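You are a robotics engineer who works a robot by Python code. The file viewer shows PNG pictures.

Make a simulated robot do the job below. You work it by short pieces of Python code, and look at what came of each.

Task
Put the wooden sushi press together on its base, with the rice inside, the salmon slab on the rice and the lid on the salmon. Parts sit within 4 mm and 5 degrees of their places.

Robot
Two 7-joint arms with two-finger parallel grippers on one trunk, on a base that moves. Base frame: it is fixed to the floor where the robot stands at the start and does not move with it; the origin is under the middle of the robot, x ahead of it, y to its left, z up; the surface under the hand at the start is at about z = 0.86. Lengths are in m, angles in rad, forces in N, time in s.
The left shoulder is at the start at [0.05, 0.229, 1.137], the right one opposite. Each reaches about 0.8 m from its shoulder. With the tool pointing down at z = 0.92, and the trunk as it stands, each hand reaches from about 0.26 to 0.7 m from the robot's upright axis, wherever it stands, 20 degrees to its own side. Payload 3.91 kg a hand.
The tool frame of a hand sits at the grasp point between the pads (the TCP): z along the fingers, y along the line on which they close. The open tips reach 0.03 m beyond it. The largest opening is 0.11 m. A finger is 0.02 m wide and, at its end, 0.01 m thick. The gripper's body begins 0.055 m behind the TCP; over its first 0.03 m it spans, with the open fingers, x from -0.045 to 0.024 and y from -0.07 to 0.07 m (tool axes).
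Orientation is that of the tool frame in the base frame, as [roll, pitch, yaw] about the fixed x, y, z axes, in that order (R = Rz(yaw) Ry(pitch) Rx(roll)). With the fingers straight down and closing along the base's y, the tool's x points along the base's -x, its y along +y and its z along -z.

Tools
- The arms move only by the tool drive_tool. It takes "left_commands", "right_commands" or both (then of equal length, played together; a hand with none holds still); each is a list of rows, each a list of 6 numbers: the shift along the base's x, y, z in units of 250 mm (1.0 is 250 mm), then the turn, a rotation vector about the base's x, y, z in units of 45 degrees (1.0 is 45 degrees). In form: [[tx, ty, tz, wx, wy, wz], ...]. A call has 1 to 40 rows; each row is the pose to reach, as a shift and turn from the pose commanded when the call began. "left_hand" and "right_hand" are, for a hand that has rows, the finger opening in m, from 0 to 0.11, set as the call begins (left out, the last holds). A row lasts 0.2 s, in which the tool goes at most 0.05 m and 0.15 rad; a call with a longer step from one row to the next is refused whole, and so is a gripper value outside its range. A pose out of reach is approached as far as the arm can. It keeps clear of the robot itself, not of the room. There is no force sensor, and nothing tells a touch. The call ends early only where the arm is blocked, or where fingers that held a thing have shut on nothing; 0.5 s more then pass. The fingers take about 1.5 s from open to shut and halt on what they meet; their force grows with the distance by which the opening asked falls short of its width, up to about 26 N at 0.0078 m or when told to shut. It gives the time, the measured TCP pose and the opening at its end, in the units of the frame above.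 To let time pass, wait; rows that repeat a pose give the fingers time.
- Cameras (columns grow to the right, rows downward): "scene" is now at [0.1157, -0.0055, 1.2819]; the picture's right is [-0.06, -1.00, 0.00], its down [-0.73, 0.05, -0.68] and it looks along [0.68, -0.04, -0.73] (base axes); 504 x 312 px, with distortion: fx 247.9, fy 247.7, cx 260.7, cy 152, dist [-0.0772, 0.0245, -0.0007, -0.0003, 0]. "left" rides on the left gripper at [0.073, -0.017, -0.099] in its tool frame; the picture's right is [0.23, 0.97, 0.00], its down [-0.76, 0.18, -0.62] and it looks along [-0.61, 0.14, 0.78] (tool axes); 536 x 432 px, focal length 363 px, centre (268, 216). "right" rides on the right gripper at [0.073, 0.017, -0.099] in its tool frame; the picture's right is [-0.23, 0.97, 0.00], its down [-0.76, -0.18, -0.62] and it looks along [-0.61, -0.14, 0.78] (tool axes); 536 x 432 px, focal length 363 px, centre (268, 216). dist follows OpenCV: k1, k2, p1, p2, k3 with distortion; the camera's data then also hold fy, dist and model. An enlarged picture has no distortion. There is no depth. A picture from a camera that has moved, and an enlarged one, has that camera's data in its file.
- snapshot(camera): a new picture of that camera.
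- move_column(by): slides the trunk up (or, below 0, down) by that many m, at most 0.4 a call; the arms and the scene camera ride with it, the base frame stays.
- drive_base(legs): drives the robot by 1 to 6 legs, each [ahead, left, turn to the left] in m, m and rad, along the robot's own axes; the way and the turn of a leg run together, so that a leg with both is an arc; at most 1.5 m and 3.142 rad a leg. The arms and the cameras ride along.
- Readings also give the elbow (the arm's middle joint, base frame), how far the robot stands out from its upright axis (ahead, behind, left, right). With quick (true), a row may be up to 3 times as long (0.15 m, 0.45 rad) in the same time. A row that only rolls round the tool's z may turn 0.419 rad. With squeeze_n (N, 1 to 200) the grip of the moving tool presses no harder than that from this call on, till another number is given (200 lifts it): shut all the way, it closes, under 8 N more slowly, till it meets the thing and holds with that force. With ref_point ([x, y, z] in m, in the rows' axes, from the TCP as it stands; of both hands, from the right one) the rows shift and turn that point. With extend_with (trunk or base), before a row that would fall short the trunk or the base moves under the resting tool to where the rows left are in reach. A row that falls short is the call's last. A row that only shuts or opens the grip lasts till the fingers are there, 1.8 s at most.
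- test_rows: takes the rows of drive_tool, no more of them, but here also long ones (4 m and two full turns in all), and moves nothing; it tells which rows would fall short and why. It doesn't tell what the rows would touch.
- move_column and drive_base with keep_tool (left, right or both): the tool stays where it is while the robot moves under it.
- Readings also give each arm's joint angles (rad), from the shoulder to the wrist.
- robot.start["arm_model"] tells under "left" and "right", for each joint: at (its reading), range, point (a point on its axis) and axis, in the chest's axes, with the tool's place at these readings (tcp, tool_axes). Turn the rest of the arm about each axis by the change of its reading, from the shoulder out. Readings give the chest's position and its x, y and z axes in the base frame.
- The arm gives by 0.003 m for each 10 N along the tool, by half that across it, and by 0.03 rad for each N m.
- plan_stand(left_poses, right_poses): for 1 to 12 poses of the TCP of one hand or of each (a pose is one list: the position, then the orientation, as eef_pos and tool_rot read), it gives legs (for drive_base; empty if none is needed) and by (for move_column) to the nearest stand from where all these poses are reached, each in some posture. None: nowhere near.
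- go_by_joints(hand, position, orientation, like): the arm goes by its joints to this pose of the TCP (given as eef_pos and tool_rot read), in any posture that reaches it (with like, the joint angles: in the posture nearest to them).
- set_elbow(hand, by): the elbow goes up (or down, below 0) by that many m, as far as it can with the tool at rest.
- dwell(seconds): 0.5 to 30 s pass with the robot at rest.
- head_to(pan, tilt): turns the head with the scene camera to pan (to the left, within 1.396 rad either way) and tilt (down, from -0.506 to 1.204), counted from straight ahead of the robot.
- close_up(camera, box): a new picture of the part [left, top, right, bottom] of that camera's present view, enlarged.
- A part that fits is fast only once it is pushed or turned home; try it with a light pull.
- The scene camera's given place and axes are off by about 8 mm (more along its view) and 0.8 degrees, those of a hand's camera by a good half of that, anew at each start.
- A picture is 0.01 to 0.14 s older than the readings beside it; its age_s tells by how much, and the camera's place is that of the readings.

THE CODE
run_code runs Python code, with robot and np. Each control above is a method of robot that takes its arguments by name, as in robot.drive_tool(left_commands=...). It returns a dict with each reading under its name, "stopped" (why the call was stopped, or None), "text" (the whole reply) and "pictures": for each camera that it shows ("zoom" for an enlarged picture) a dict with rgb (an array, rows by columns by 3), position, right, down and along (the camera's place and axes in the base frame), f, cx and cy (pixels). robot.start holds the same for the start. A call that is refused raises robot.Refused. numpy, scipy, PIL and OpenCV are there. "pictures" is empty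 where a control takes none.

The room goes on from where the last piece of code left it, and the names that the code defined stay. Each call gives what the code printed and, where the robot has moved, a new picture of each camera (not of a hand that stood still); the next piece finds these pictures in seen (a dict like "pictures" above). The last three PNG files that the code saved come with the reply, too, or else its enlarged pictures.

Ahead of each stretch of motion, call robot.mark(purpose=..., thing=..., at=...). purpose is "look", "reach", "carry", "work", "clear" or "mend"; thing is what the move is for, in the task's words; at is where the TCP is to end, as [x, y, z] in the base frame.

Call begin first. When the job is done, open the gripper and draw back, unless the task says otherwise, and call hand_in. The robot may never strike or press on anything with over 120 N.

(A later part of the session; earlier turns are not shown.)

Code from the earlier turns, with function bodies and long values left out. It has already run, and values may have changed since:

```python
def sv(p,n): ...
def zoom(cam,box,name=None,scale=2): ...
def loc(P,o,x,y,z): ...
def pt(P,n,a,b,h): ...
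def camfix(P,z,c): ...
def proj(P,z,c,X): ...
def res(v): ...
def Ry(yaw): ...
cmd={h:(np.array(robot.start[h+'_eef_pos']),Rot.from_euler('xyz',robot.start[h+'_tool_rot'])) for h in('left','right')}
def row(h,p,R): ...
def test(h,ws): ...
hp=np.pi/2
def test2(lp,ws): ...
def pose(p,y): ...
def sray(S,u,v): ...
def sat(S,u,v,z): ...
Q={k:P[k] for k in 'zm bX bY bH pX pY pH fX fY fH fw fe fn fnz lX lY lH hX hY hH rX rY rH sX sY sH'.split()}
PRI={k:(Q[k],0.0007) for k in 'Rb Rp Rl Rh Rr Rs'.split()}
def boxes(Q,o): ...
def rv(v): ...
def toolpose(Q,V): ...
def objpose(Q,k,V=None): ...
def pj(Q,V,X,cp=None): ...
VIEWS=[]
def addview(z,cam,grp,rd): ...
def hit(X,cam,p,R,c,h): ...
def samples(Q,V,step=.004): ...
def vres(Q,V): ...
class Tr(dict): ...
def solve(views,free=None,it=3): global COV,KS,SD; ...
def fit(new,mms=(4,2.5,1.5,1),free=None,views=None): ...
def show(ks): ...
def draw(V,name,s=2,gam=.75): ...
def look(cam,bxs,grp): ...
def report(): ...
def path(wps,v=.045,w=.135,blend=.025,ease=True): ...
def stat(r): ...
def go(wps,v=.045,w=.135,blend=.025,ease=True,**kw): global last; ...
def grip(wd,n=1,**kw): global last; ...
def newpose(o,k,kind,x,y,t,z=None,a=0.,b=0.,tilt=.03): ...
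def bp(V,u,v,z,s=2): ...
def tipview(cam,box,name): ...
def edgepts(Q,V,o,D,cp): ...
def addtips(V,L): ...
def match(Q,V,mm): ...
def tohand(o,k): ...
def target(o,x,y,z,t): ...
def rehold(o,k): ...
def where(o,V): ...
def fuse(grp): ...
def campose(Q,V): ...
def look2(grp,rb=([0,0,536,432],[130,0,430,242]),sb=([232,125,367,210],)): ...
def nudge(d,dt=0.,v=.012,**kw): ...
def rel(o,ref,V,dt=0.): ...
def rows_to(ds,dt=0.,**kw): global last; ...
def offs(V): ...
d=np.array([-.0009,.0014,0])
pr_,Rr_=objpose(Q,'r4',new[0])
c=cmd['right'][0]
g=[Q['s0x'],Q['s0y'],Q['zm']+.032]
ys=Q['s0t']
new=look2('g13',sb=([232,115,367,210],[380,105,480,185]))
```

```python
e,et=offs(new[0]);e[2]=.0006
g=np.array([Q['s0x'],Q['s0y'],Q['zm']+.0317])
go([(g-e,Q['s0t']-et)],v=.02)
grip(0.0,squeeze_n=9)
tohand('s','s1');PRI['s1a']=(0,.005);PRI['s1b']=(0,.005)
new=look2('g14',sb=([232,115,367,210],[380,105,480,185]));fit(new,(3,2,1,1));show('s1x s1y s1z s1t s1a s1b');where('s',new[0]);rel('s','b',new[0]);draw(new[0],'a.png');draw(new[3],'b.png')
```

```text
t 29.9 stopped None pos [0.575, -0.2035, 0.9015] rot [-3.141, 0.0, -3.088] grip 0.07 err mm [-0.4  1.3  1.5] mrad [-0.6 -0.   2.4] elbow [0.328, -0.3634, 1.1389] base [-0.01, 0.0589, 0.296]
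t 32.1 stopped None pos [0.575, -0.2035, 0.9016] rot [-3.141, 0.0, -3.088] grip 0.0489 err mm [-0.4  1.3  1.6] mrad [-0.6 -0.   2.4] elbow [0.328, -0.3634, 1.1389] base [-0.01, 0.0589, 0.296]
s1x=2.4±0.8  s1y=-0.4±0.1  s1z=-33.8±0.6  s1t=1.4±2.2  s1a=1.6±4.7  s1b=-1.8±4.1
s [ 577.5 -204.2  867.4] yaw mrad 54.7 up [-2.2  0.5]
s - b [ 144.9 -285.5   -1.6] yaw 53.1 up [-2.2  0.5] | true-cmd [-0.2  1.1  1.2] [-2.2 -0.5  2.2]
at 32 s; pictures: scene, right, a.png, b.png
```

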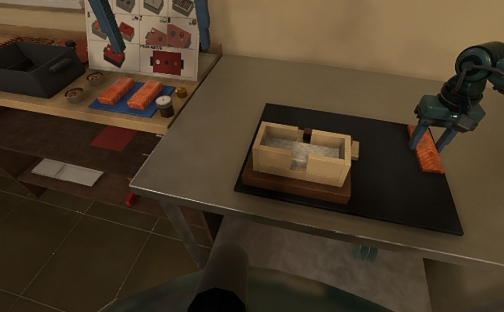

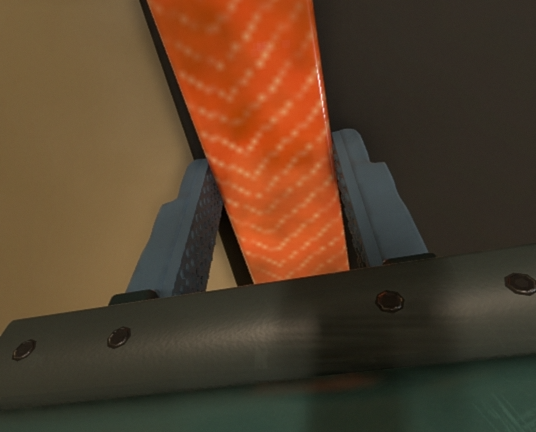

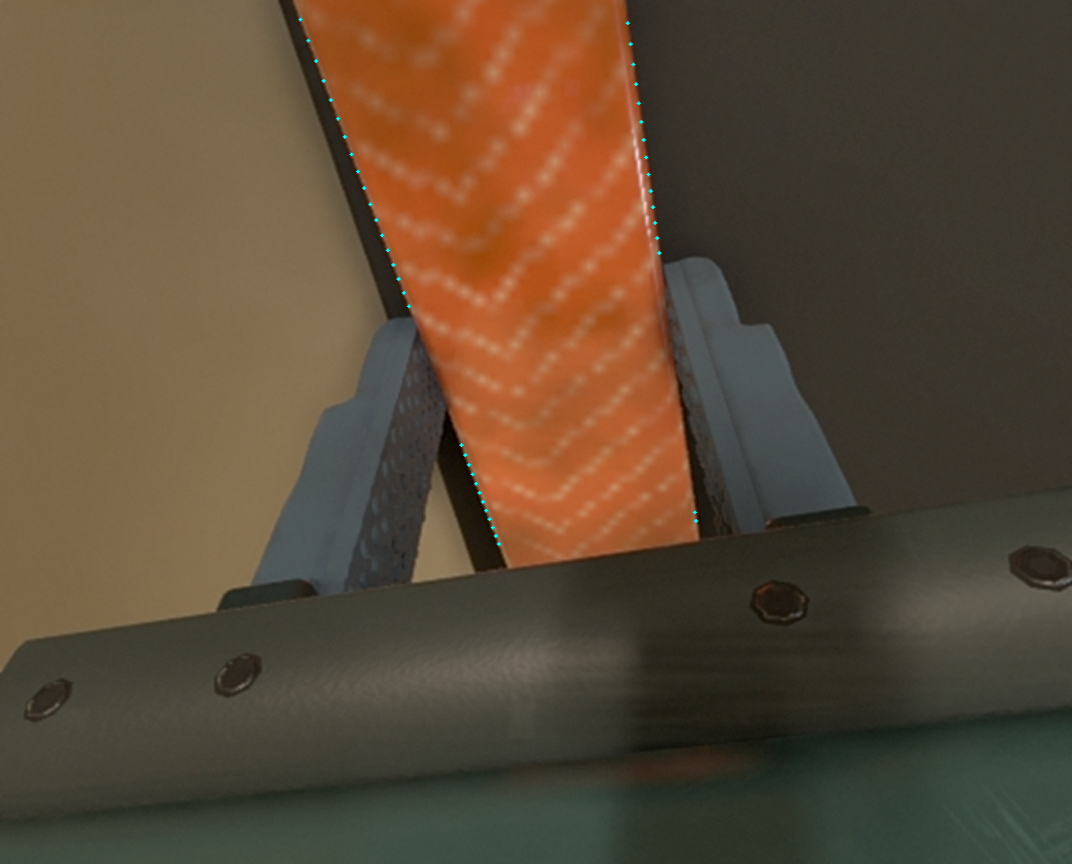

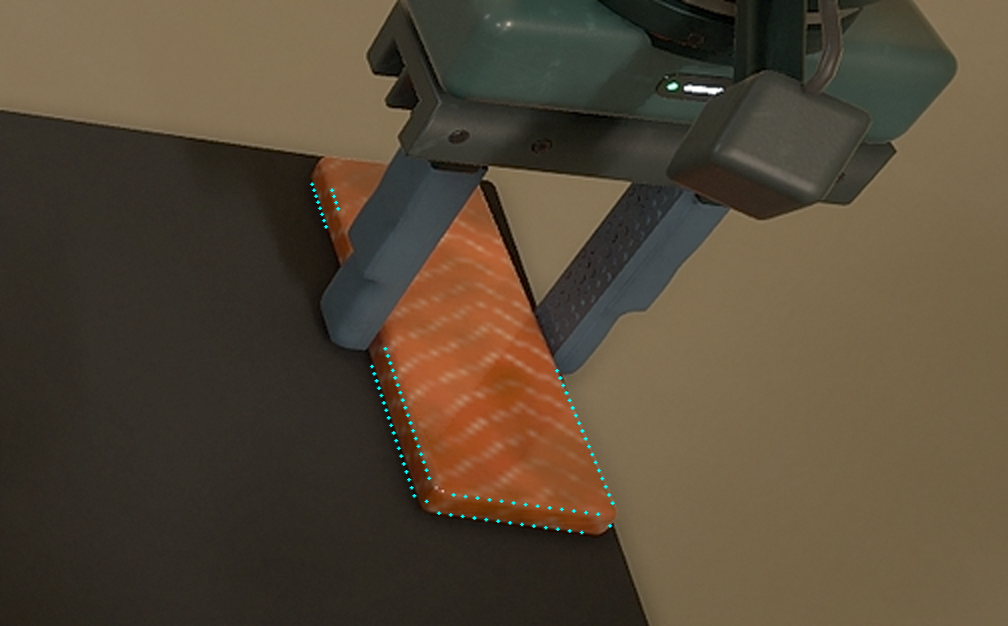

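```python
PRI['s1z']=(-.0324,.0004);PRI['s1x']=(.0007,.0005);solve(VIEWS,None,1)
ftop=Q['f5z']+Q['fH']
c=cmd['right'][0];E=np.array([.0006,.0014,.0012])
ty=Q['f5t']-Q['s1t']-.003
p=np.array([Q['f5x']-Q['s1y'],Q['f5y']+Q['s1x'],ftop+.005-Q['s1z']])-E
robot.mark(purpose='carry',thing='salmon slab',at=[p[0],p[1],.971])
go([([c[0],c[1],.975],cmd['right'][1]),([.53,-.112,1.022],-.47),([p[0],p[1],1.022],ty),(p,ty)],v=.038,w=.13,blend=.03)
rehold('s','s2');PRI['s2a']=(0,.01);PRI['s2b']=(0,.03)
new=look2('g15',sb=([232,105,372,210],));fit(new,(3,2,1,1));show('sY s1x s1y s1z s1t s2x s2y s2z s2t s2a s2b');dd,dt=rel('s','f',new[0]);draw(new[0],'a.png');draw(new[2],'b.png')
```

```text
t 35.7 stopped None pos [0.4308, 0.0831, 1.0022] rot [3.141, -0.001, 1.571] grip 0.0488 err mm [-1.9  2.4  0.6] mrad [ 1.  -0.6  5. ] elbow [0.4024, -0.2161, 1.2093] base [-0.01, 0.0589, 0.296]
sY=49.7±0.1  s1x=1.0±0.4  s1y=-0.3±0.1  s1z=-32.7±0.3  s1t=1.0±2.2  s2x=0.4±0.2  s2y=0.1±0.1  s2z=-32.0±0.4  s2t=3.4±2.3  s2a=15.9±7.4  s2b=1.4±5.1
s - f [-0.2  1.3 71. ] yaw 4.1 up [-15.3  -1.8] | true-cmd [-0.  2.  1.] [0.4 0.6 4.7]
at 36 s; pictures: scene, right, a.png, b.png
```

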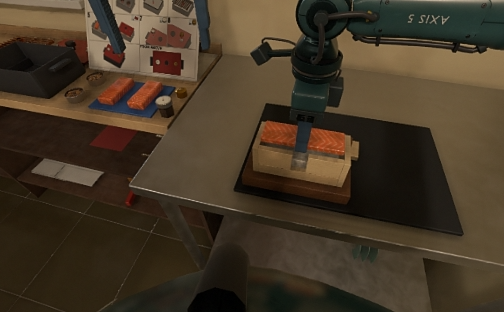

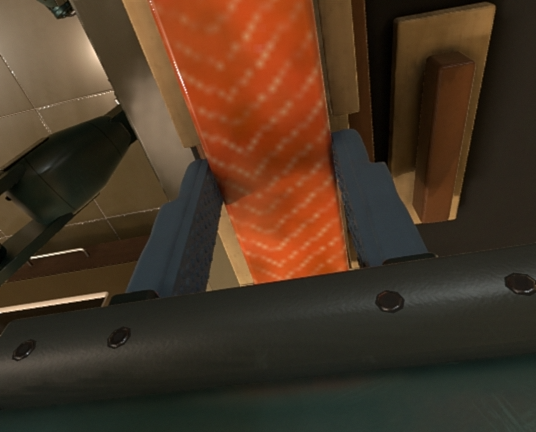

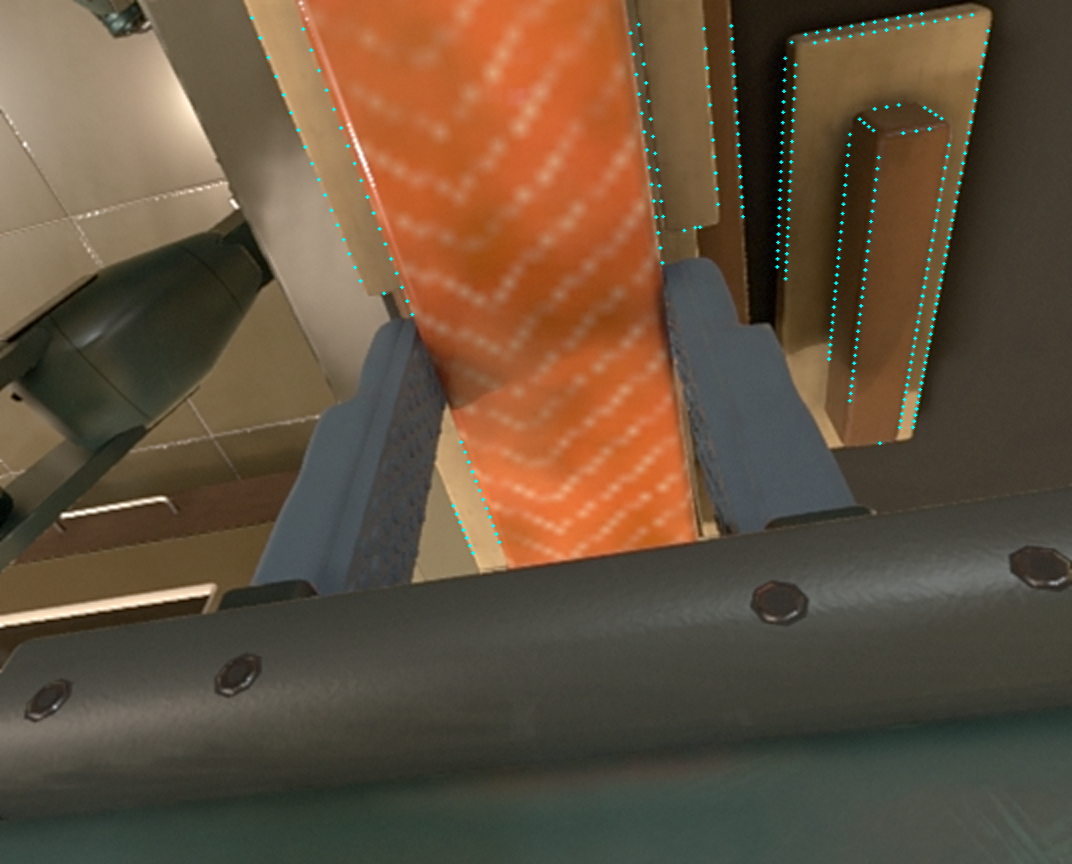

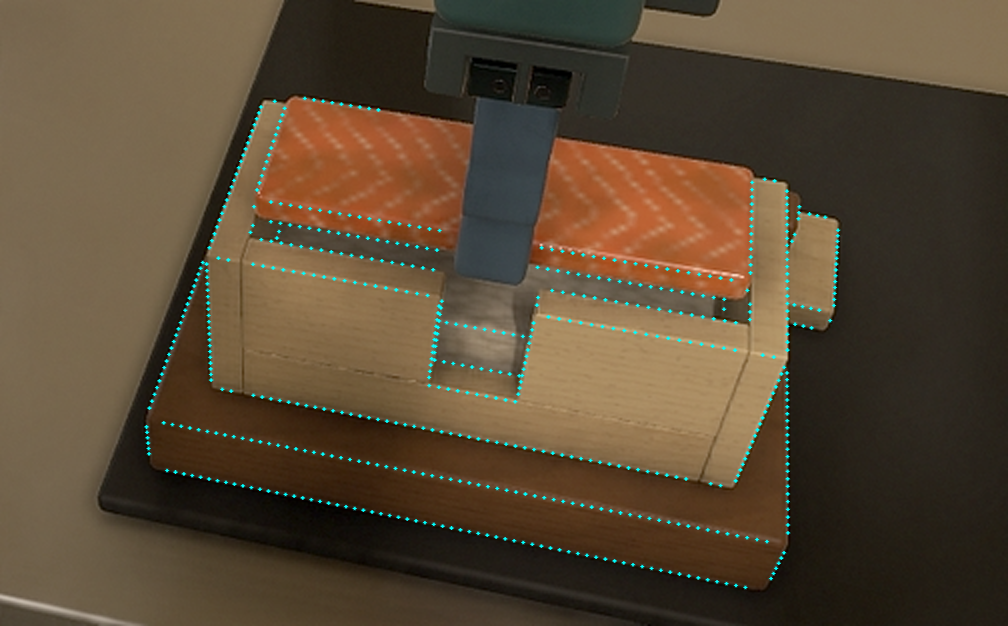

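```python
d=np.array([.0001,-.0011,0])
rows_to([d+[0,0,-z] for z in (.002,.006,.012,.020,.028,.0323)],dt=-.003)
rehold('s','s3');PRI['s3a']=(0,.01);PRI['s3b']=(0,.03)
new=look2('g16',sb=([232,105,372,210],));fit(new,(3,2,1,1));show('s3x s3y s3z s3t s3a s3b rH');dd,dt=rel('s','f',new[0]);rel('s','r',new[0]);draw(new[0],'a.png');draw(new[2],'b.png')
```

```text
t 37.2 stopped None pos [0.4324, 0.0812, 0.9706] rot [-3.141, 0.0, 1.563] grip 0.0488 err mm [-0.4  1.6  1.3] mrad [0.  0.6 0. ] elbow [0.4048, -0.2139, 1.1972] base [-0.01, 0.0589, 0.296]
s3x=-0.4±0.3  s3y=-0.3±0.1  s3z=-32.7±0.5  s3t=-2.1±2.7  s3a=4.5±8.3  s3b=9.7±7.8  rH=27.5±0.2
s - f [ 0.3  0.4 38.6] yaw -9.0 up [-4.  -9.7] | true-cmd [0.7 1.3 1.6] [0.  0.6 0.2]
s - r [ 0.5  0.9 26.4] yaw -4.7 up [-4.  -9.7] | true-cmd [0.7 1.3 1.6] [0.  0.6 0.2]
at 37 s; pictures: scene, right, a.png, b.png
```

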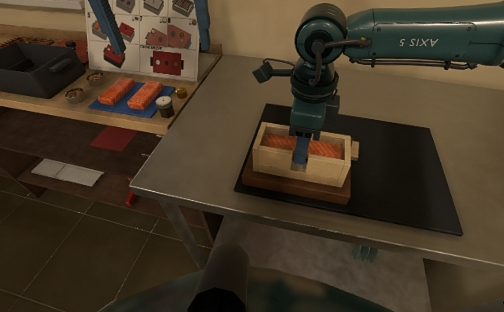

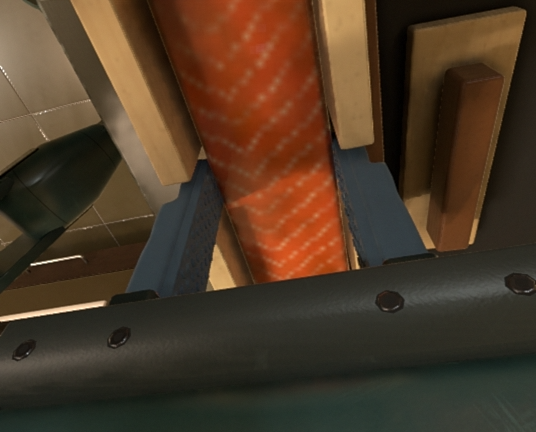

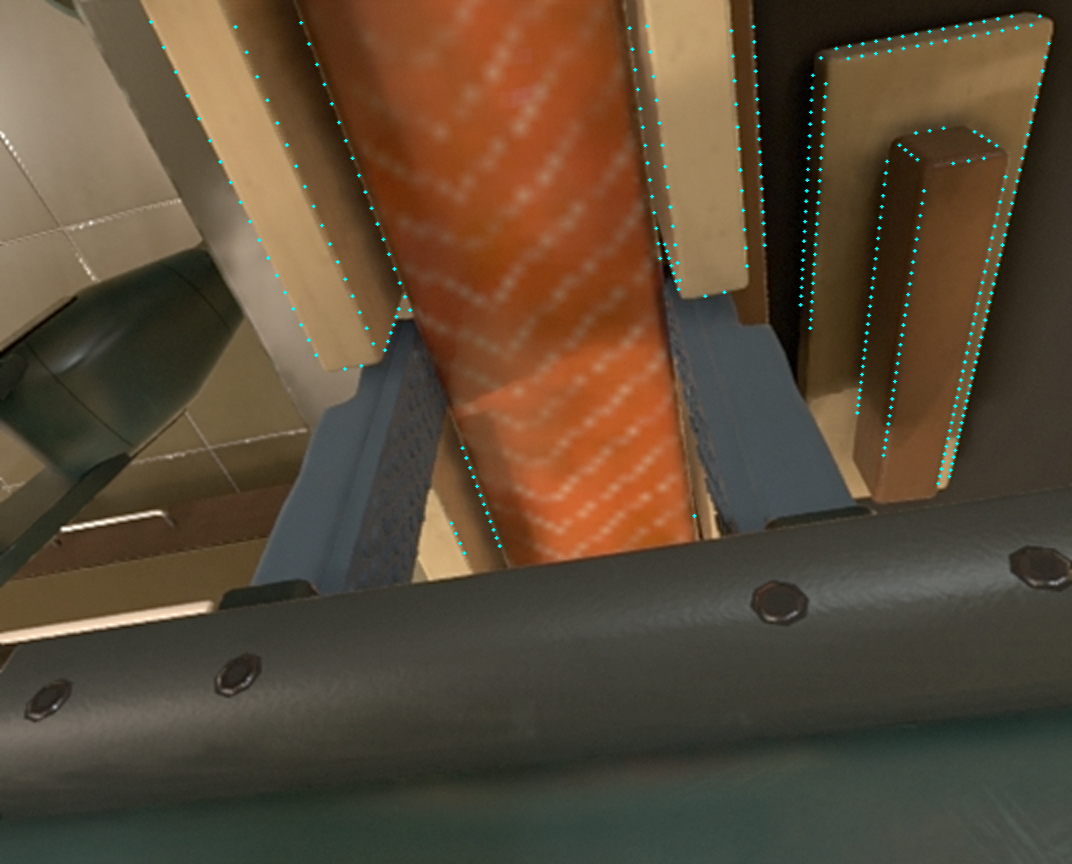

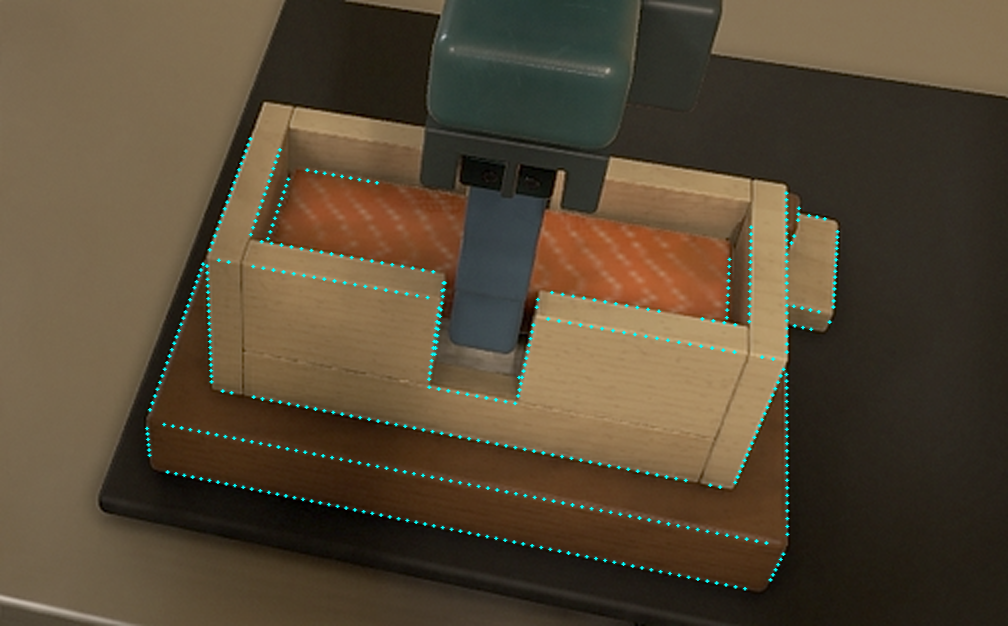

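```python
ps_,Rs_=objpose(Q,'s3',new[0])
c=cmd['right'][0]
robot.mark(purpose='clear',thing='salmon slab',at=[c[0],c[1],1.002])
grip(.064)
go([([c[0],c[1],1.002],cmd['right'][1])],v=.025,ease=False)
g=[Q['l0x'],Q['l0y'],.918]
robot.mark(purpose='reach',thing='lid',at=g)
yl=Q['l0t']-hp-.002
go([([c[0],c[1],1.018],cmd['right'][1]),([g[0]-.0005,g[1]-.0015,1.018],yl),([g[0]-.0005,g[1]-.0015,.945],yl)],v=.038,blend=.03,right_hand=.038)
newpose('s','s5','free',ps_[0],ps_[1],np.arctan2(Rs_[1,0],Rs_[0,0]),ps_[2],tilt=.01)
new=look2('g17',sb=([232,105,372,210],[295,95,385,165]));fit(new,(3,2,1,1));report();rel('s','b',new[0]);draw(new[0],'a.png');draw(new[2],'b.png')
```

```text
t 37.8 stopped None pos [0.4325, 0.0805, 0.9698] rot [-3.141, 0.0, 1.563] grip 0.0636 err mm [-0.3  0.9  0.5] mrad [0.  0.6 0. ] elbow [0.403, -0.2144, 1.1935] base [-0.01, 0.0589, 0.296]
t 38.8 stopped None pos [0.4326, 0.0804, 1.0039] rot [3.14, -0.002, 1.563] grip 0.0636 err mm [-0.2  0.8  1.9] mrad [ 2.  -1.6  0. ] elbow [0.4026, -0.2187, 1.2079] base [-0.01, 0.0589, 0.296]
t 40.4 stopped None pos [0.5277, 0.0294, 0.9456] rot [-3.136, -0.001, 1.505] grip 0.0395 err mm [-0.5  2.7  0.6] mrad [ 1.4  5.5 -1.7] elbow [0.3963, -0.2431, 1.1785] base [-0.01, 0.0589, 0.296]
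zm=869.4±0.4  bX=110.4±0.2  bY=210.0±0.2  bH=29.5±0.1  pX=52.2±0.1  pY=149.9±0.2  pH=12.0±0.2  fX=173.1±0.2  fY=75.4±0.1  fH=65.3±0.1  fw=11.0±0.0  fe=10.9±0.0  fn=28.1±0.1  fnz=23.1±0.1  lX=52.2±0.1  lY=149.7±0.2  lH=11.3±0.1  hX=19.7±0.1  hY=109.5±0.1  hH=24.4±0.1  rX=49.4±0.1  rY=147.4±0.2  rH=27.6±0.2  sX=147.2±0.2  sY=49.6±0.1  sH=9.7±0.2  Rb=3.4±0.2  Rp=2.3±0.2  Rf=0.3±0.1  Rl=1.8±0.2  Rh=3.0±0.2  Rr=3.6±0.3  Rs=1.8±0.3
b0x=432.5±0.2  b0y=81.4±0.2  b0t=1.0±1.0  f5x=432.8±0.2  f5y=81.0±0.2  f5z=899.5±0.4  f5t=-1571.5±1.0  f5a=-0.2±0.7  f5b=-1.2±0.7  l0x=528.7±0.1  l0y=28.2±0.2  l0t=-62.2±1.0  r5x=432.6±0.4  r5y=80.4±0.2  r5z=911.8±0.5  r5t=-5.1±7.9  r5a=-4.0±7.6  r5b=6.8±7.2  s5x=433.3±0.3  s5y=81.7±0.2  s5z=939.7±0.4  s5t=-1575.3±4.5  s5a=-5.6±4.3  s5b=-0.4±5.9
right0=-0.9±0.1  right1=1.3±0.2  right2=-5.5±0.4  right3=9.2±0.6  right4=-10.0±0.7  right5=-8.1±0.7  rightF=3.2±0.8  scene0=6.6±0.5  scene1=-2.4±0.4  scene2=-6.7±0.7  scene3=-6.2±0.6  scene4=-2.2±0.8  scene5=-1.3±0.8  sceneF=0.7±1.0
[('g15', 243, 0.46), ('g15', 136, 0.29), ('g15', 451, 0.32), ('g16', 265, 0.4), ('g16', 121, 0.22), ('g16', 387, 0.19), ('g17', 244, 0.42), ('g17', 156, 0.34), ('g17', 530, 0.25), ('g17', 211, 0.39)]
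s - b [ 0.9  0.2 70.3] yaw -5.5 up [-0.4  5.6] | true-cmd [0.3 2.  1.1] [ 0.4  4.9 -3.1]
at 40 s; pictures: scene, right, a.png, b.png
```

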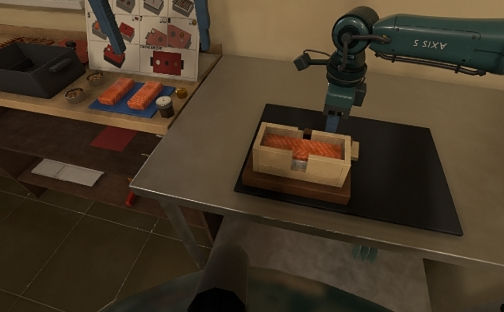

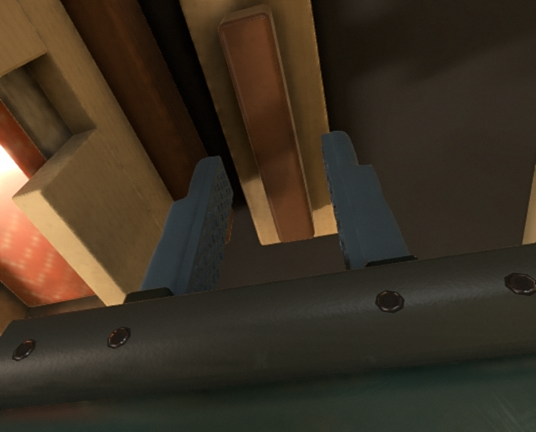

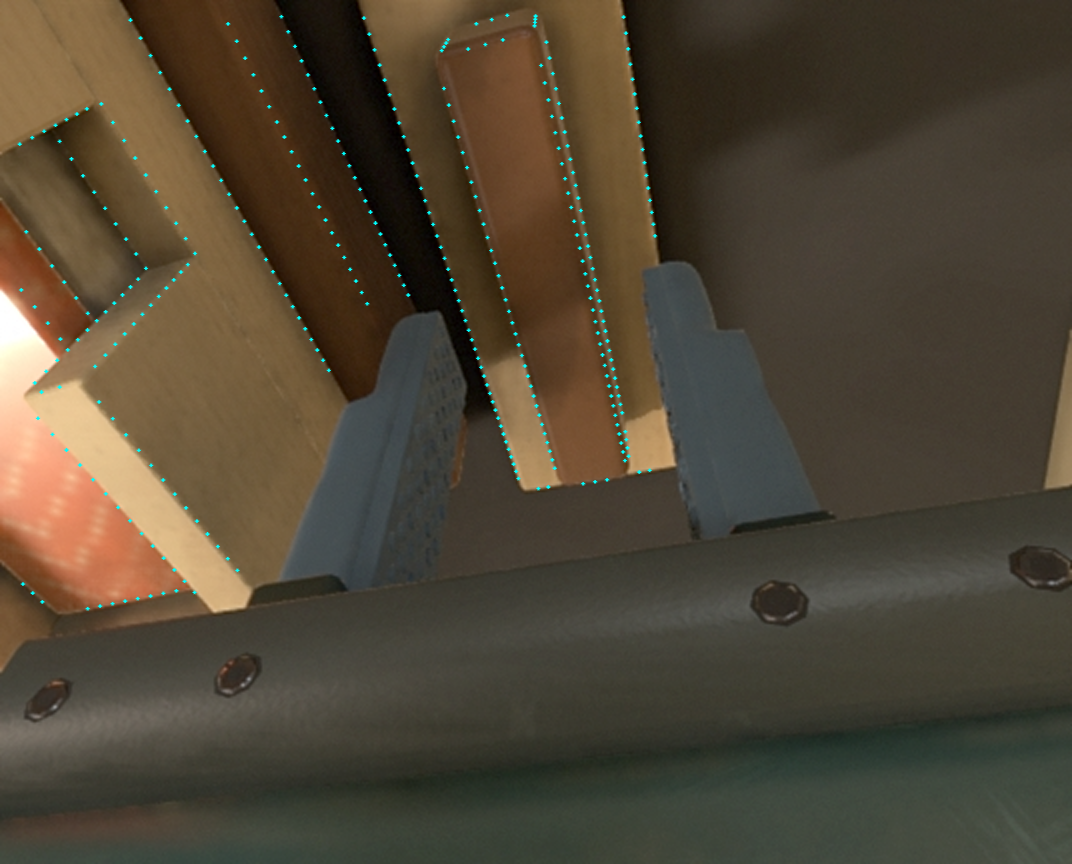

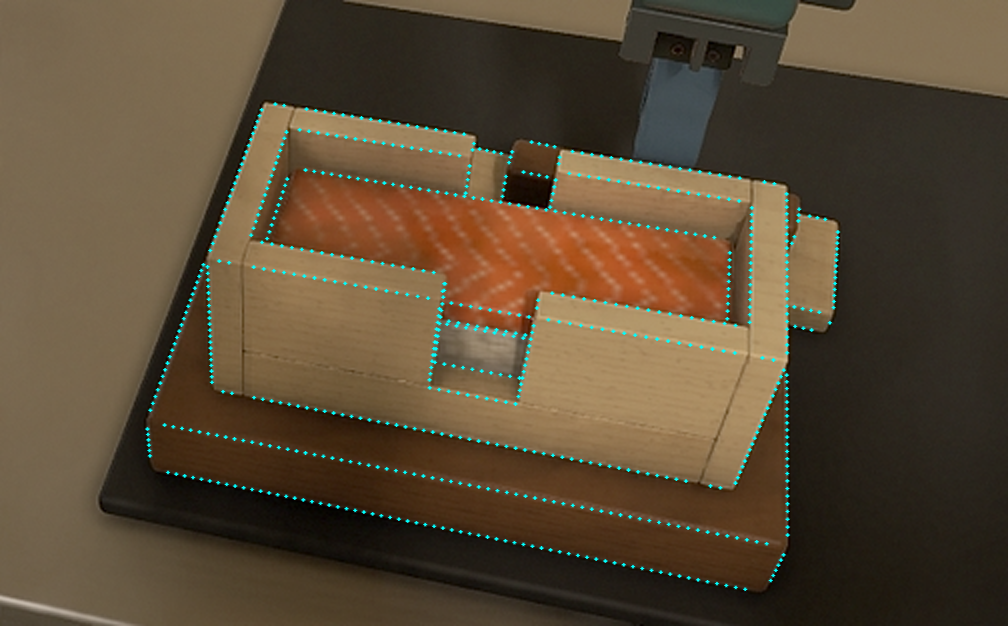

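```python
e,et=offs(new[0])
g=np.array([Q['l0x'],Q['l0y'],.918])
go([(g-e,Q['l0t']-hp-et)],v=.02)
grip(0.0,squeeze_n=20)
tohand('l','l1');PRI['l1a']=(0,.005);PRI['l1b']=(0,.005)
new=look2('g18',sb=([232,105,372,210],));fit(new,(3,2,1,1));show('l1x l1y l1z l1t l1a l1b');where('l',new[0]);rel('l','b',new[0]);draw(new[0],'a.png')
```

```text
t 41.6 stopped None pos [0.5284, 0.0264, 0.9172] rot [-3.138, -0.002, 1.507] grip 0.0366 err mm [-0.   0.2  0.3] mrad [ 2.2  3.5 -4.7] elbow [0.4011, -0.2411, 1.1634] base [-0.01, 0.0589, 0.296]
t 42.7 stopped None pos [0.5284, 0.0263, 0.9172] rot [-3.138, -0.004, 1.515] grip 0.0194 err mm [-0.   0.1  0.3] mrad [4.2 3.4 3.3] elbow [0.4011, -0.2411, 1.1634] base [-0.01, 0.0589, 0.296]
l1x=-1.3±0.2  l1y=0.2±0.1  l1z=-48.0±0.5  l1t=1570.9±2.0  l1a=6.0±2.8  l1b=-1.6±2.7
l [529.2  28.3 869.5] yaw mrad -56.2 up [-2.7 -0.9]
l - b [ 96.7 -53.1   0. ] yaw -57.0 up [-2.7 -0.9] | true-cmd [0.7 0.6 0.6] [2.8 3.3 2.8]
at 43 s; pictures: scene, right, a.png
```

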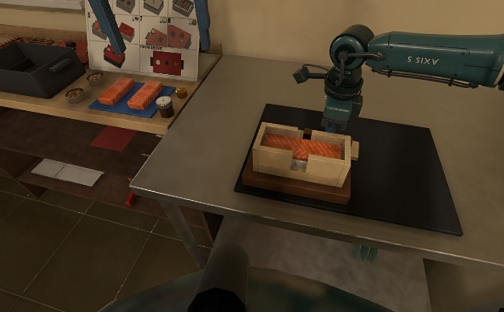

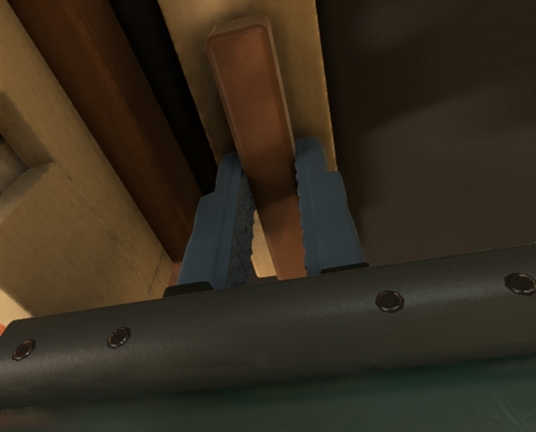

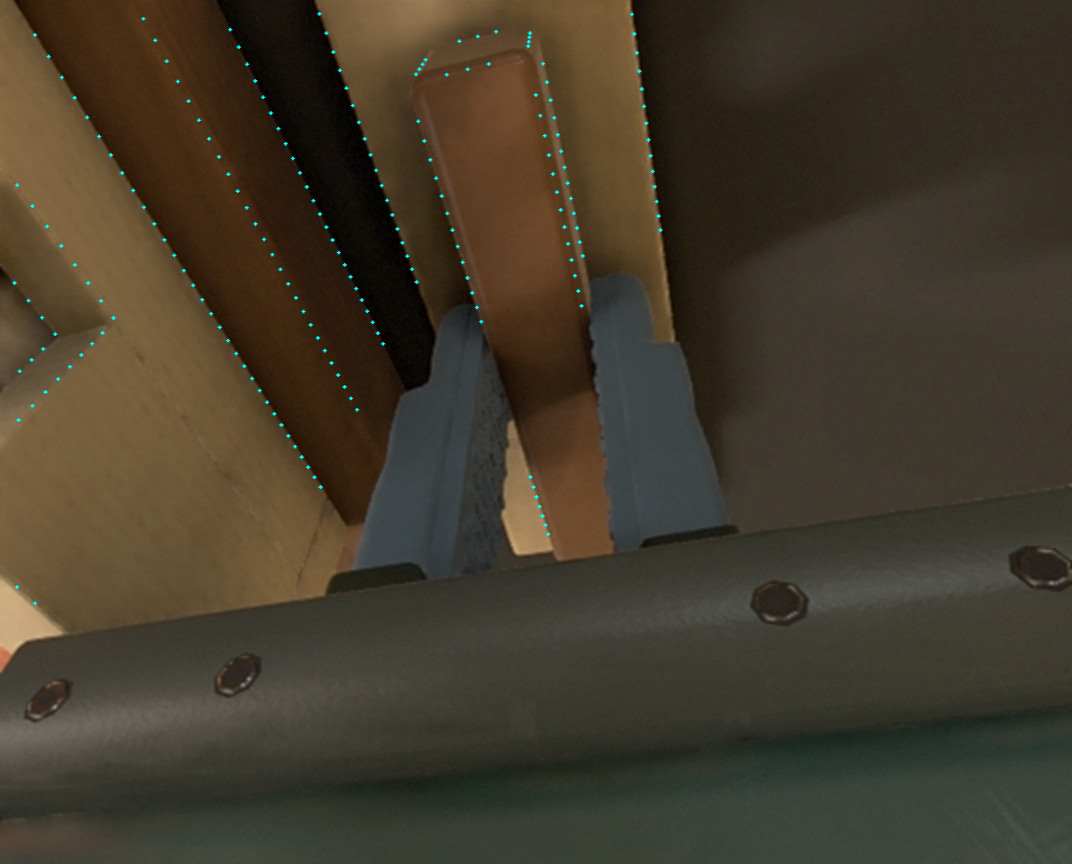

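```python
ftop=Q['f5z']+Q['fH']
c=cmd['right'][0];E=np.array([.0006,.0014,.0012])
ty=Q['f5t']-(Q['l1t']-hp)-.001
p=np.array([Q['f5x']-Q['l1y'],Q['f5y']+Q['l1x'],ftop+.005-Q['l1z']])-E
robot.mark(purpose='carry',thing='lid',at=[p[0],p[1],.996])
go([([c[0],c[1],1.036],cmd['right'][1]),([p[0],p[1],1.036],ty),(p,ty)],v=.035,blend=.022)
rehold('l','l2');PRI['l2a']=(0,.01);PRI['l2b']=(0,.02)
new=look2('g19',sb=([232,105,372,210],[240,100,325,185],[290,105,375,190]));fit(new,(3,2,1,1));show('l1x l1y l1z l1t l2x l2y l2z l2t l2a l2b');dd,dt=rel('l','f',new[0]);draw(new[0],'a.png');draw(new[2],'b.png')
```

```text
t 44.7 stopped None pos [0.4312, 0.0796, 1.0175] rot [-3.137, -0.001, 1.569] grip 0.0194 err mm [-0.9  1.4  0.8] mrad [1.  4.6 0.3] elbow [0.3991, -0.2181, 1.2135] base [-0.01, 0.0589, 0.296]
l1x=-1.3±0.2  l1y=0.2±0.1  l1z=-47.9±0.4  l1t=1571.0±2.0  l2x=-1.2±0.2  l2y=0.2±0.1  l2z=-48.2±0.4  l2t=1570.6±1.8  l2a=2.9±2.6  l2b=-2.4±2.0
l - f [-1.  -0.8 70. ] yaw -2.3 up [3.5 1.9] | true-cmd [-0.1  0.6  1.1] [ 0.5  6.4 -1. ]
at 45 s; pictures: scene, right, a.png, b.png
```

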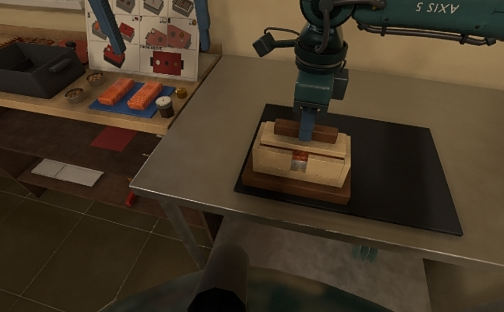

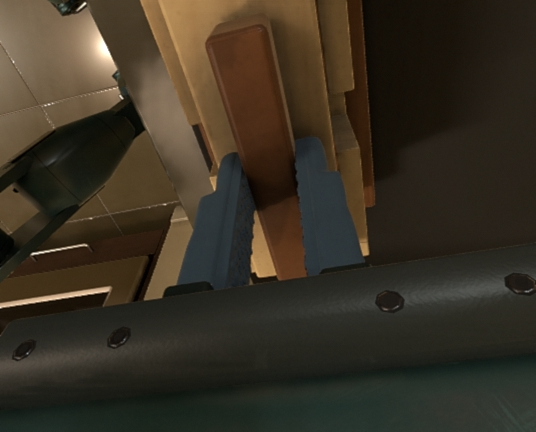

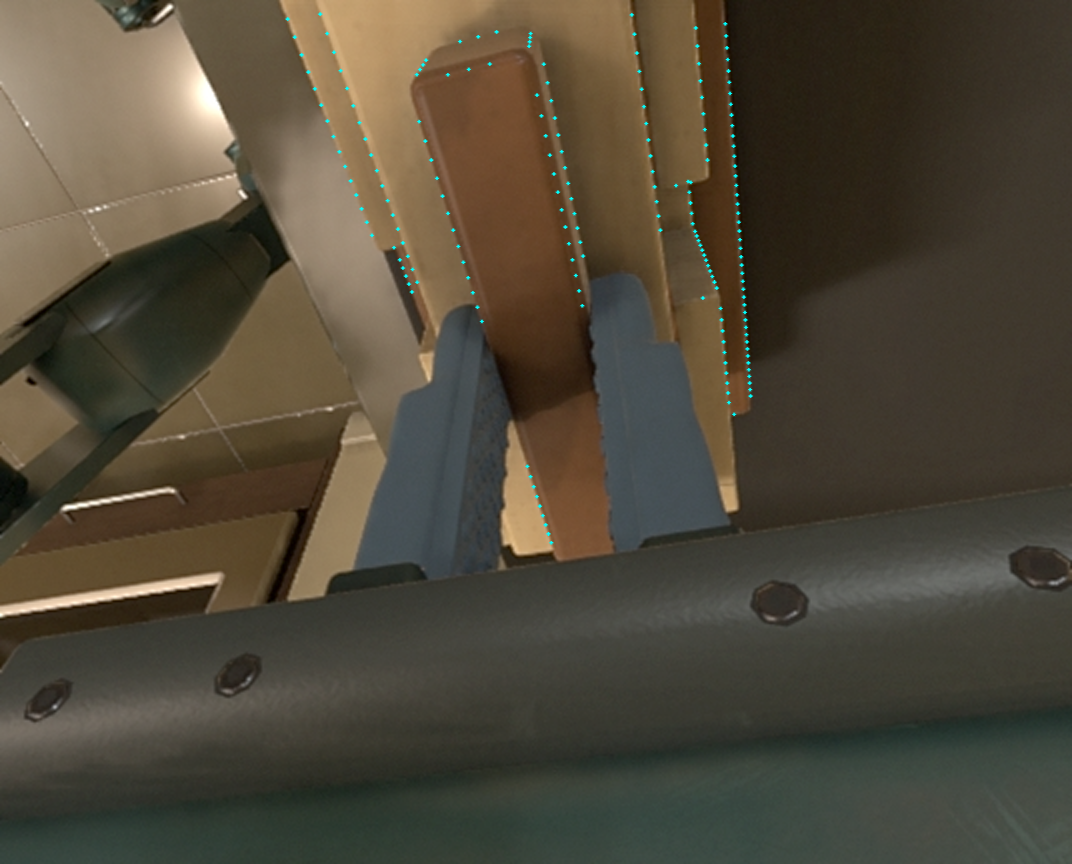

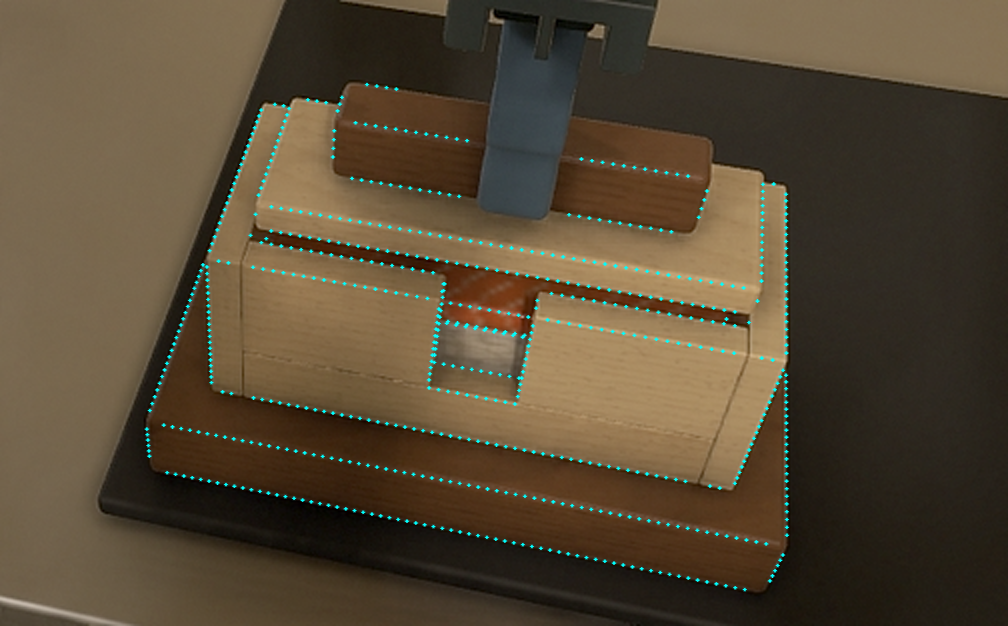

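```python
rows_to([[.0009,.0007,-.002],[.0009,.0007,-.0035]],dt=.002)
new=look2('g20',sb=([232,105,372,210],[240,100,325,185],[290,105,375,190]));fit(new,(2,1,1));dd,dt=rel('l','f',new[0]);draw(new[2],'b.png')
```

```text
t 45.4 stopped None pos [0.4327, 0.0796, 1.0162] rot [-3.137, -0.001, 1.569] grip 0.0194 err mm [-0.3  0.7  3. ] mrad [ 1.   4.6 -1.7] elbow [0.3995, -0.2166, 1.2133] base [-0.01, 0.0589, 0.296]
l - f [ 0.4 -0.4 67.3] yaw -1.9 up [3.3 1.7] | true-cmd [0.3 0.3 1.8] [ 0.9  5.7 -2.7]
at 45 s; pictures: scene, b.png
```

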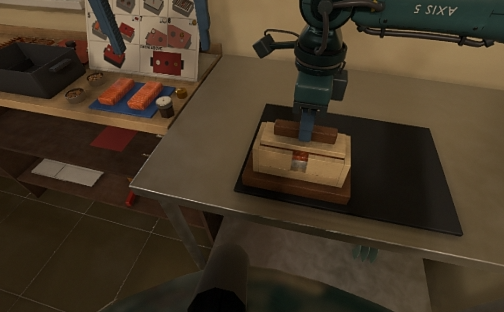

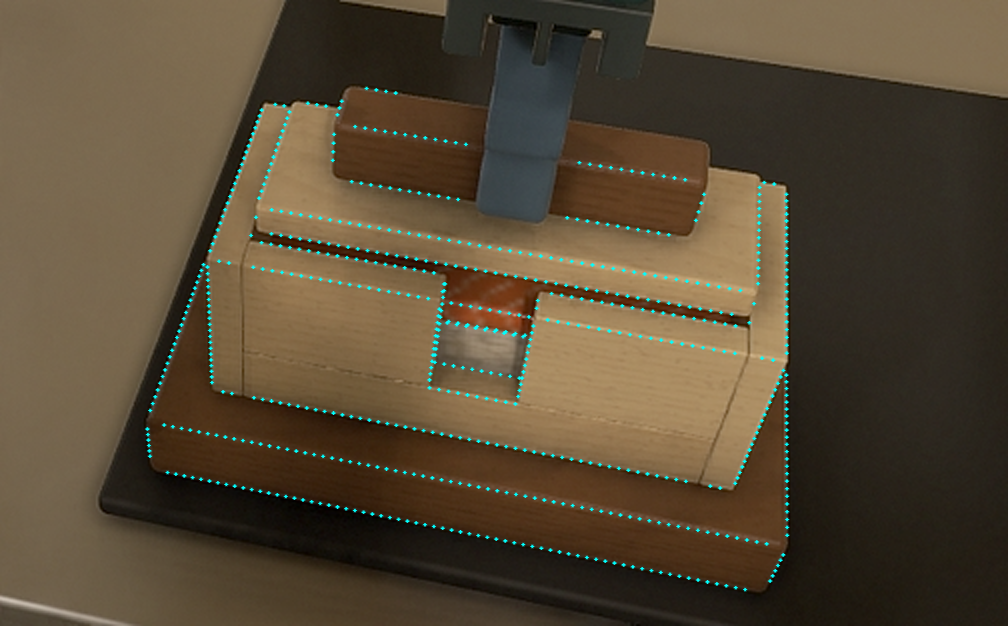

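```python
d=np.array([-.0003,.0002,0])
rows_to([d+[0,0,-z] for z in (.002,.005,.010,.015,.0188)])
rehold('l','l3');PRI['l3a']=(0,.01);PRI['l3b']=(0,.02)
new=look2('g21',sb=([232,105,372,210],[240,100,325,185],[290,105,375,190]));fit(new,(3,2,1,1));show('l3x l3y l3z l3t l3a l3b sH');dd,dt=rel('l','f',new[0]);rel('l','s',new[0]);draw(new[0],'a.png');draw(new[2],'b.png')
```

```text
t 46.7 stopped None pos [0.4337, 0.0795, 0.9986] rot [-3.141, -0.003, 1.568] grip 0.0194 err mm [1.  0.4 4.2] mrad [ 3.   0.6 -2.7] elbow [0.399, -0.2184, 1.2088] base [-0.01, 0.0589, 0.296]
l3x=-1.2±0.2  l3y=0.2±0.1  l3z=-48.1±0.4  l3t=1570.9±2.0  l3a=2.6±2.9  l3b=-3.1±2.2  sH=9.9±0.2
l - f [ 0.5  0.4 50.3] yaw -2.3 up [-0.   1.5] | true-cmd [0.5 1.  3.6] [ 1.7  2.6 -3.5]
l - s [ 0.1 -0.4 10.1] yaw -0.5 up [-0.   1.5] | true-cmd [0.5 1.  3.6] [ 1.7  2.6 -3.5]
at 47 s; pictures: scene, right, a.png, b.png
```

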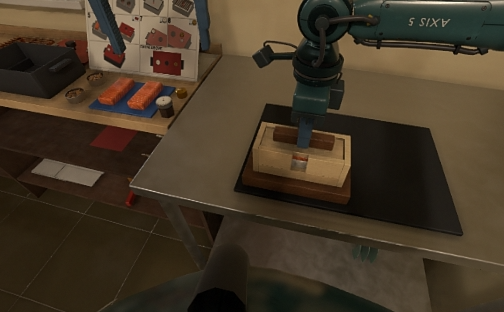

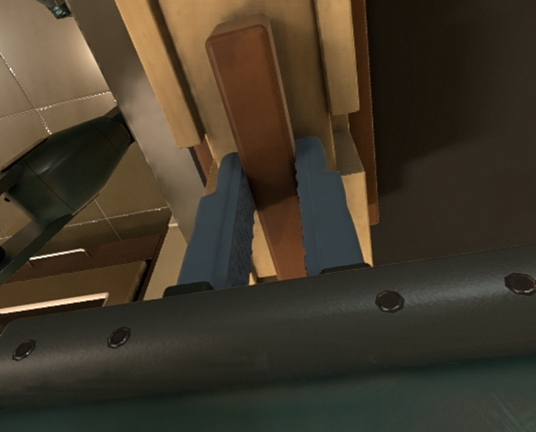

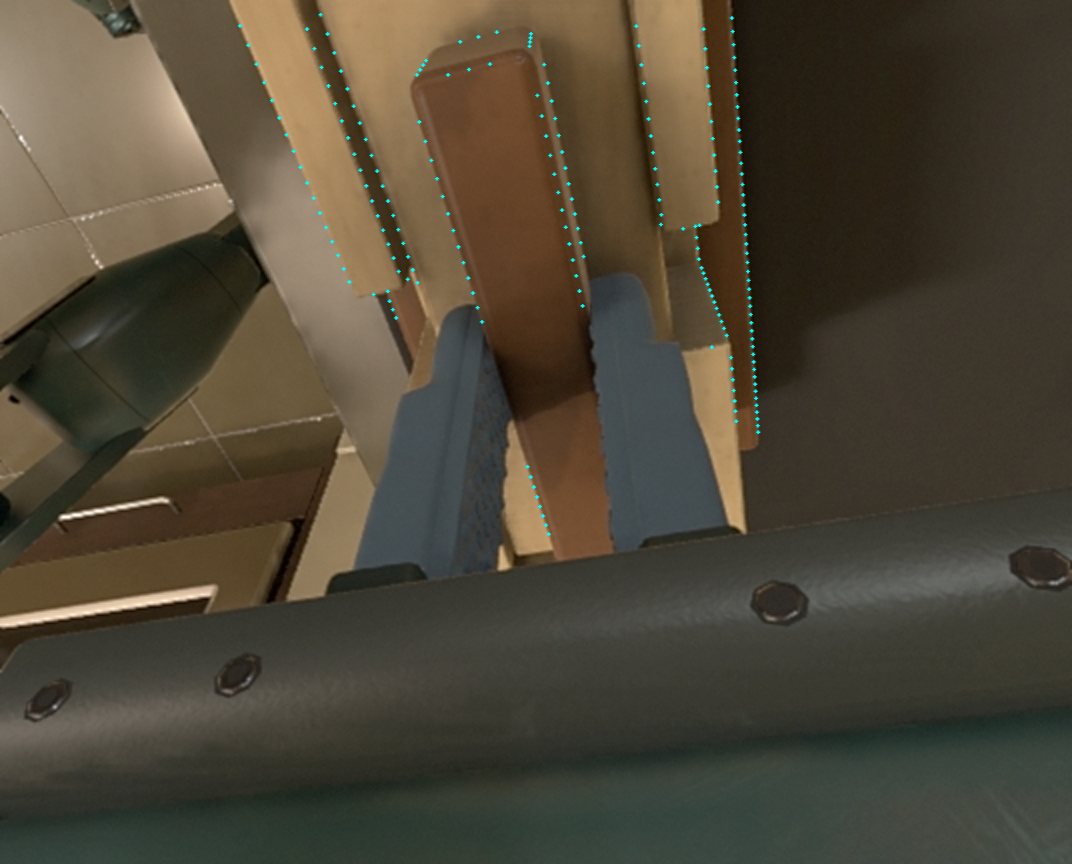

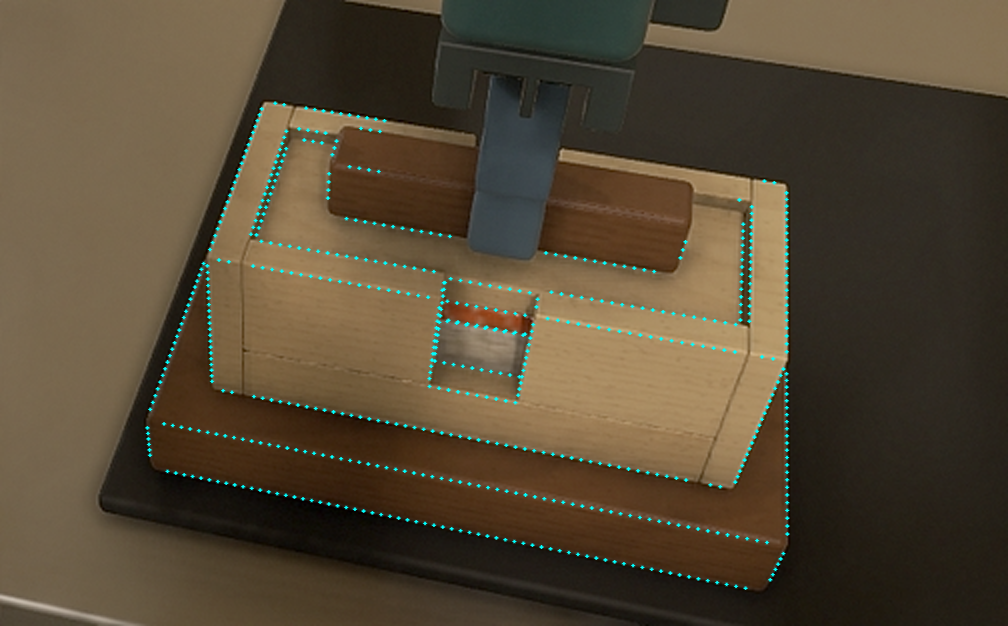

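```python
pl_,Rl_=objpose(Q,'l3',new[0])
c=cmd['right'][0]
robot.mark(purpose='clear',thing='lid',at=[.46,-.03,1.10])
grip(.042)
go([([c[0],c[1],1.065],cmd['right'][1]),([.46,-.03,1.10],cmd['right'][1])],v=.04,right_hand=.11)
newpose('l','l5','free',pl_[0],pl_[1],np.arctan2(Rl_[1,0],Rl_[0,0]),pl_[2],tilt=.02)
rehold('f','f6');newpose('b','b6','mat',Q['b0x'],Q['b0y'],Q['b0t'])
new=look2('g22',sb=([232,105,372,210],[240,100,325,185],[290,105,375,190]));fit(new,(3,2,1,1));report();show('b0x b0y b0t')
for o in 'frsl': rel(o,'b',new[0])
zoom('scene',[232,112,372,210],'a.png');zoom('scene',[265,135,335,180],'b.png');draw(new[2],'c.png')
```

```text
t 47.5 stopped None pos [0.4332, 0.0814, 0.9955] rot [-3.14, 0.0, 1.572] grip 0.0422 err mm [0.5 2.3 1.1] mrad [-0.   1.6  1.3] elbow [0.4009, -0.2212, 1.2087] base [-0.01, 0.0589, 0.296]
t 49.3 stopped None pos [0.4596, -0.0285, 1.1017] rot [-3.139, -0.003, 1.573] grip 0.1098 err mm [-0.4  1.5  1.7] mrad [3.  2.6 2.3] elbow [0.3564, -0.3039, 1.2329] base [-0.01, 0.0589, 0.296]
zm=869.5±0.4  bX=110.3±0.1  bY=210.1±0.2  bH=29.5±0.1  pX=52.2±0.1  pY=150.0±0.2  pH=12.1±0.2  fX=173.2±0.2  fY=75.4±0.1  fH=65.3±0.1  fw=10.9±0.0  fe=10.8±0.0  fn=28.1±0.0  fnz=23.3±0.1  lX=52.1±0.1  lY=149.6±0.1  lH=11.4±0.1  hX=19.9±0.1  hY=109.6±0.1  hH=24.4±0.1  rX=49.4±0.1  rY=147.6±0.1  rH=27.8±0.2  sX=147.3±0.2  sY=49.6±0.1  sH=9.9±0.2  Rb=3.2±0.2  Rp=2.3±0.2  Rf=0.3±0.1  Rl=1.7±0.2  Rh=3.2±0.1  Rr=3.8±0.3  Rs=1.8±0.3
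b6x=432.4±0.3  b6y=80.4±0.5  b6t=2.2±2.1  f6x=432.9±0.3  f6y=79.8±0.5  f6z=899.5±0.4  f6t=-1572.5±1.7  f6a=-2.8±1.7  f6b=-4.9±1.6  l5x=433.5±0.3  l5y=80.4±0.5  l5z=950.0±0.4  l5t=-6.0±2.3  l5a=-3.0±2.0  l5b=3.8±3.5  r5x=432.4±0.4  r5y=80.5±0.2  r5z=912.0±0.5  r5t=-5.3±7.9  r5a=-3.9±7.5  r5b=21.2±5.3  s5x=433.1±0.3  s5y=81.7±0.2  s5z=939.8±0.4  s5t=-1573.8±4.0  s5a=-3.1±3.9  s5b=1.6±4.4
right0=-0.8±0.1  right1=1.3±0.2  right2=-5.4±0.4  right3=9.0±0.5  right4=-10.4±0.7  right5=-8.1±0.7  rightF=2.1±0.7  scene0=6.8±0.5  scene1=-2.2±0.4  scene2=-7.3±0.7  scene3=-5.9±0.5  scene4=-2.5±0.8  scene5=-1.4±0.8  sceneF=0.8±0.9
[('g21', 149, 0.37), ('g21', 142, 0.4), ('g21', 460, 0.26), ('g21', 325, 0.3), ('g21', 283, 0.24), ('g22', 91, 0.31), ('g22', 95, 0.26), ('g22', 538, 0.21), ('g22', 404, 0.22), ('g22', 368, 0.19)]
b0x=432.4±0.1  b0y=81.5±0.2  b0t=1.1±0.9
f - b [ 0.5 -0.6 30. ] yaw -3.9 up [-4.9  2.8] | true-cmd [0.  0.7 1.3] [2.3 2.2 0.9]
r - b [ 0.1  0.1 42.5] yaw -7.5 up [21.2  3.9] | true-cmd [0.  0.7 1.3] [2.3 2.2 0.9]
s - b [ 0.8  1.3 70.3] yaw -5.2 up [1.6 3.1] | true-cmd [0.  0.7 1.3] [2.3 2.2 0.9]
l - b [ 1.1 -0.  80.5] yaw -8.2 up [3.8 3. ] | true-cmd [0.  0.7 1.3] [2.3 2.2 0.9]
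at 49 s; pictures: scene, right, a.png, b.png, c.png
```

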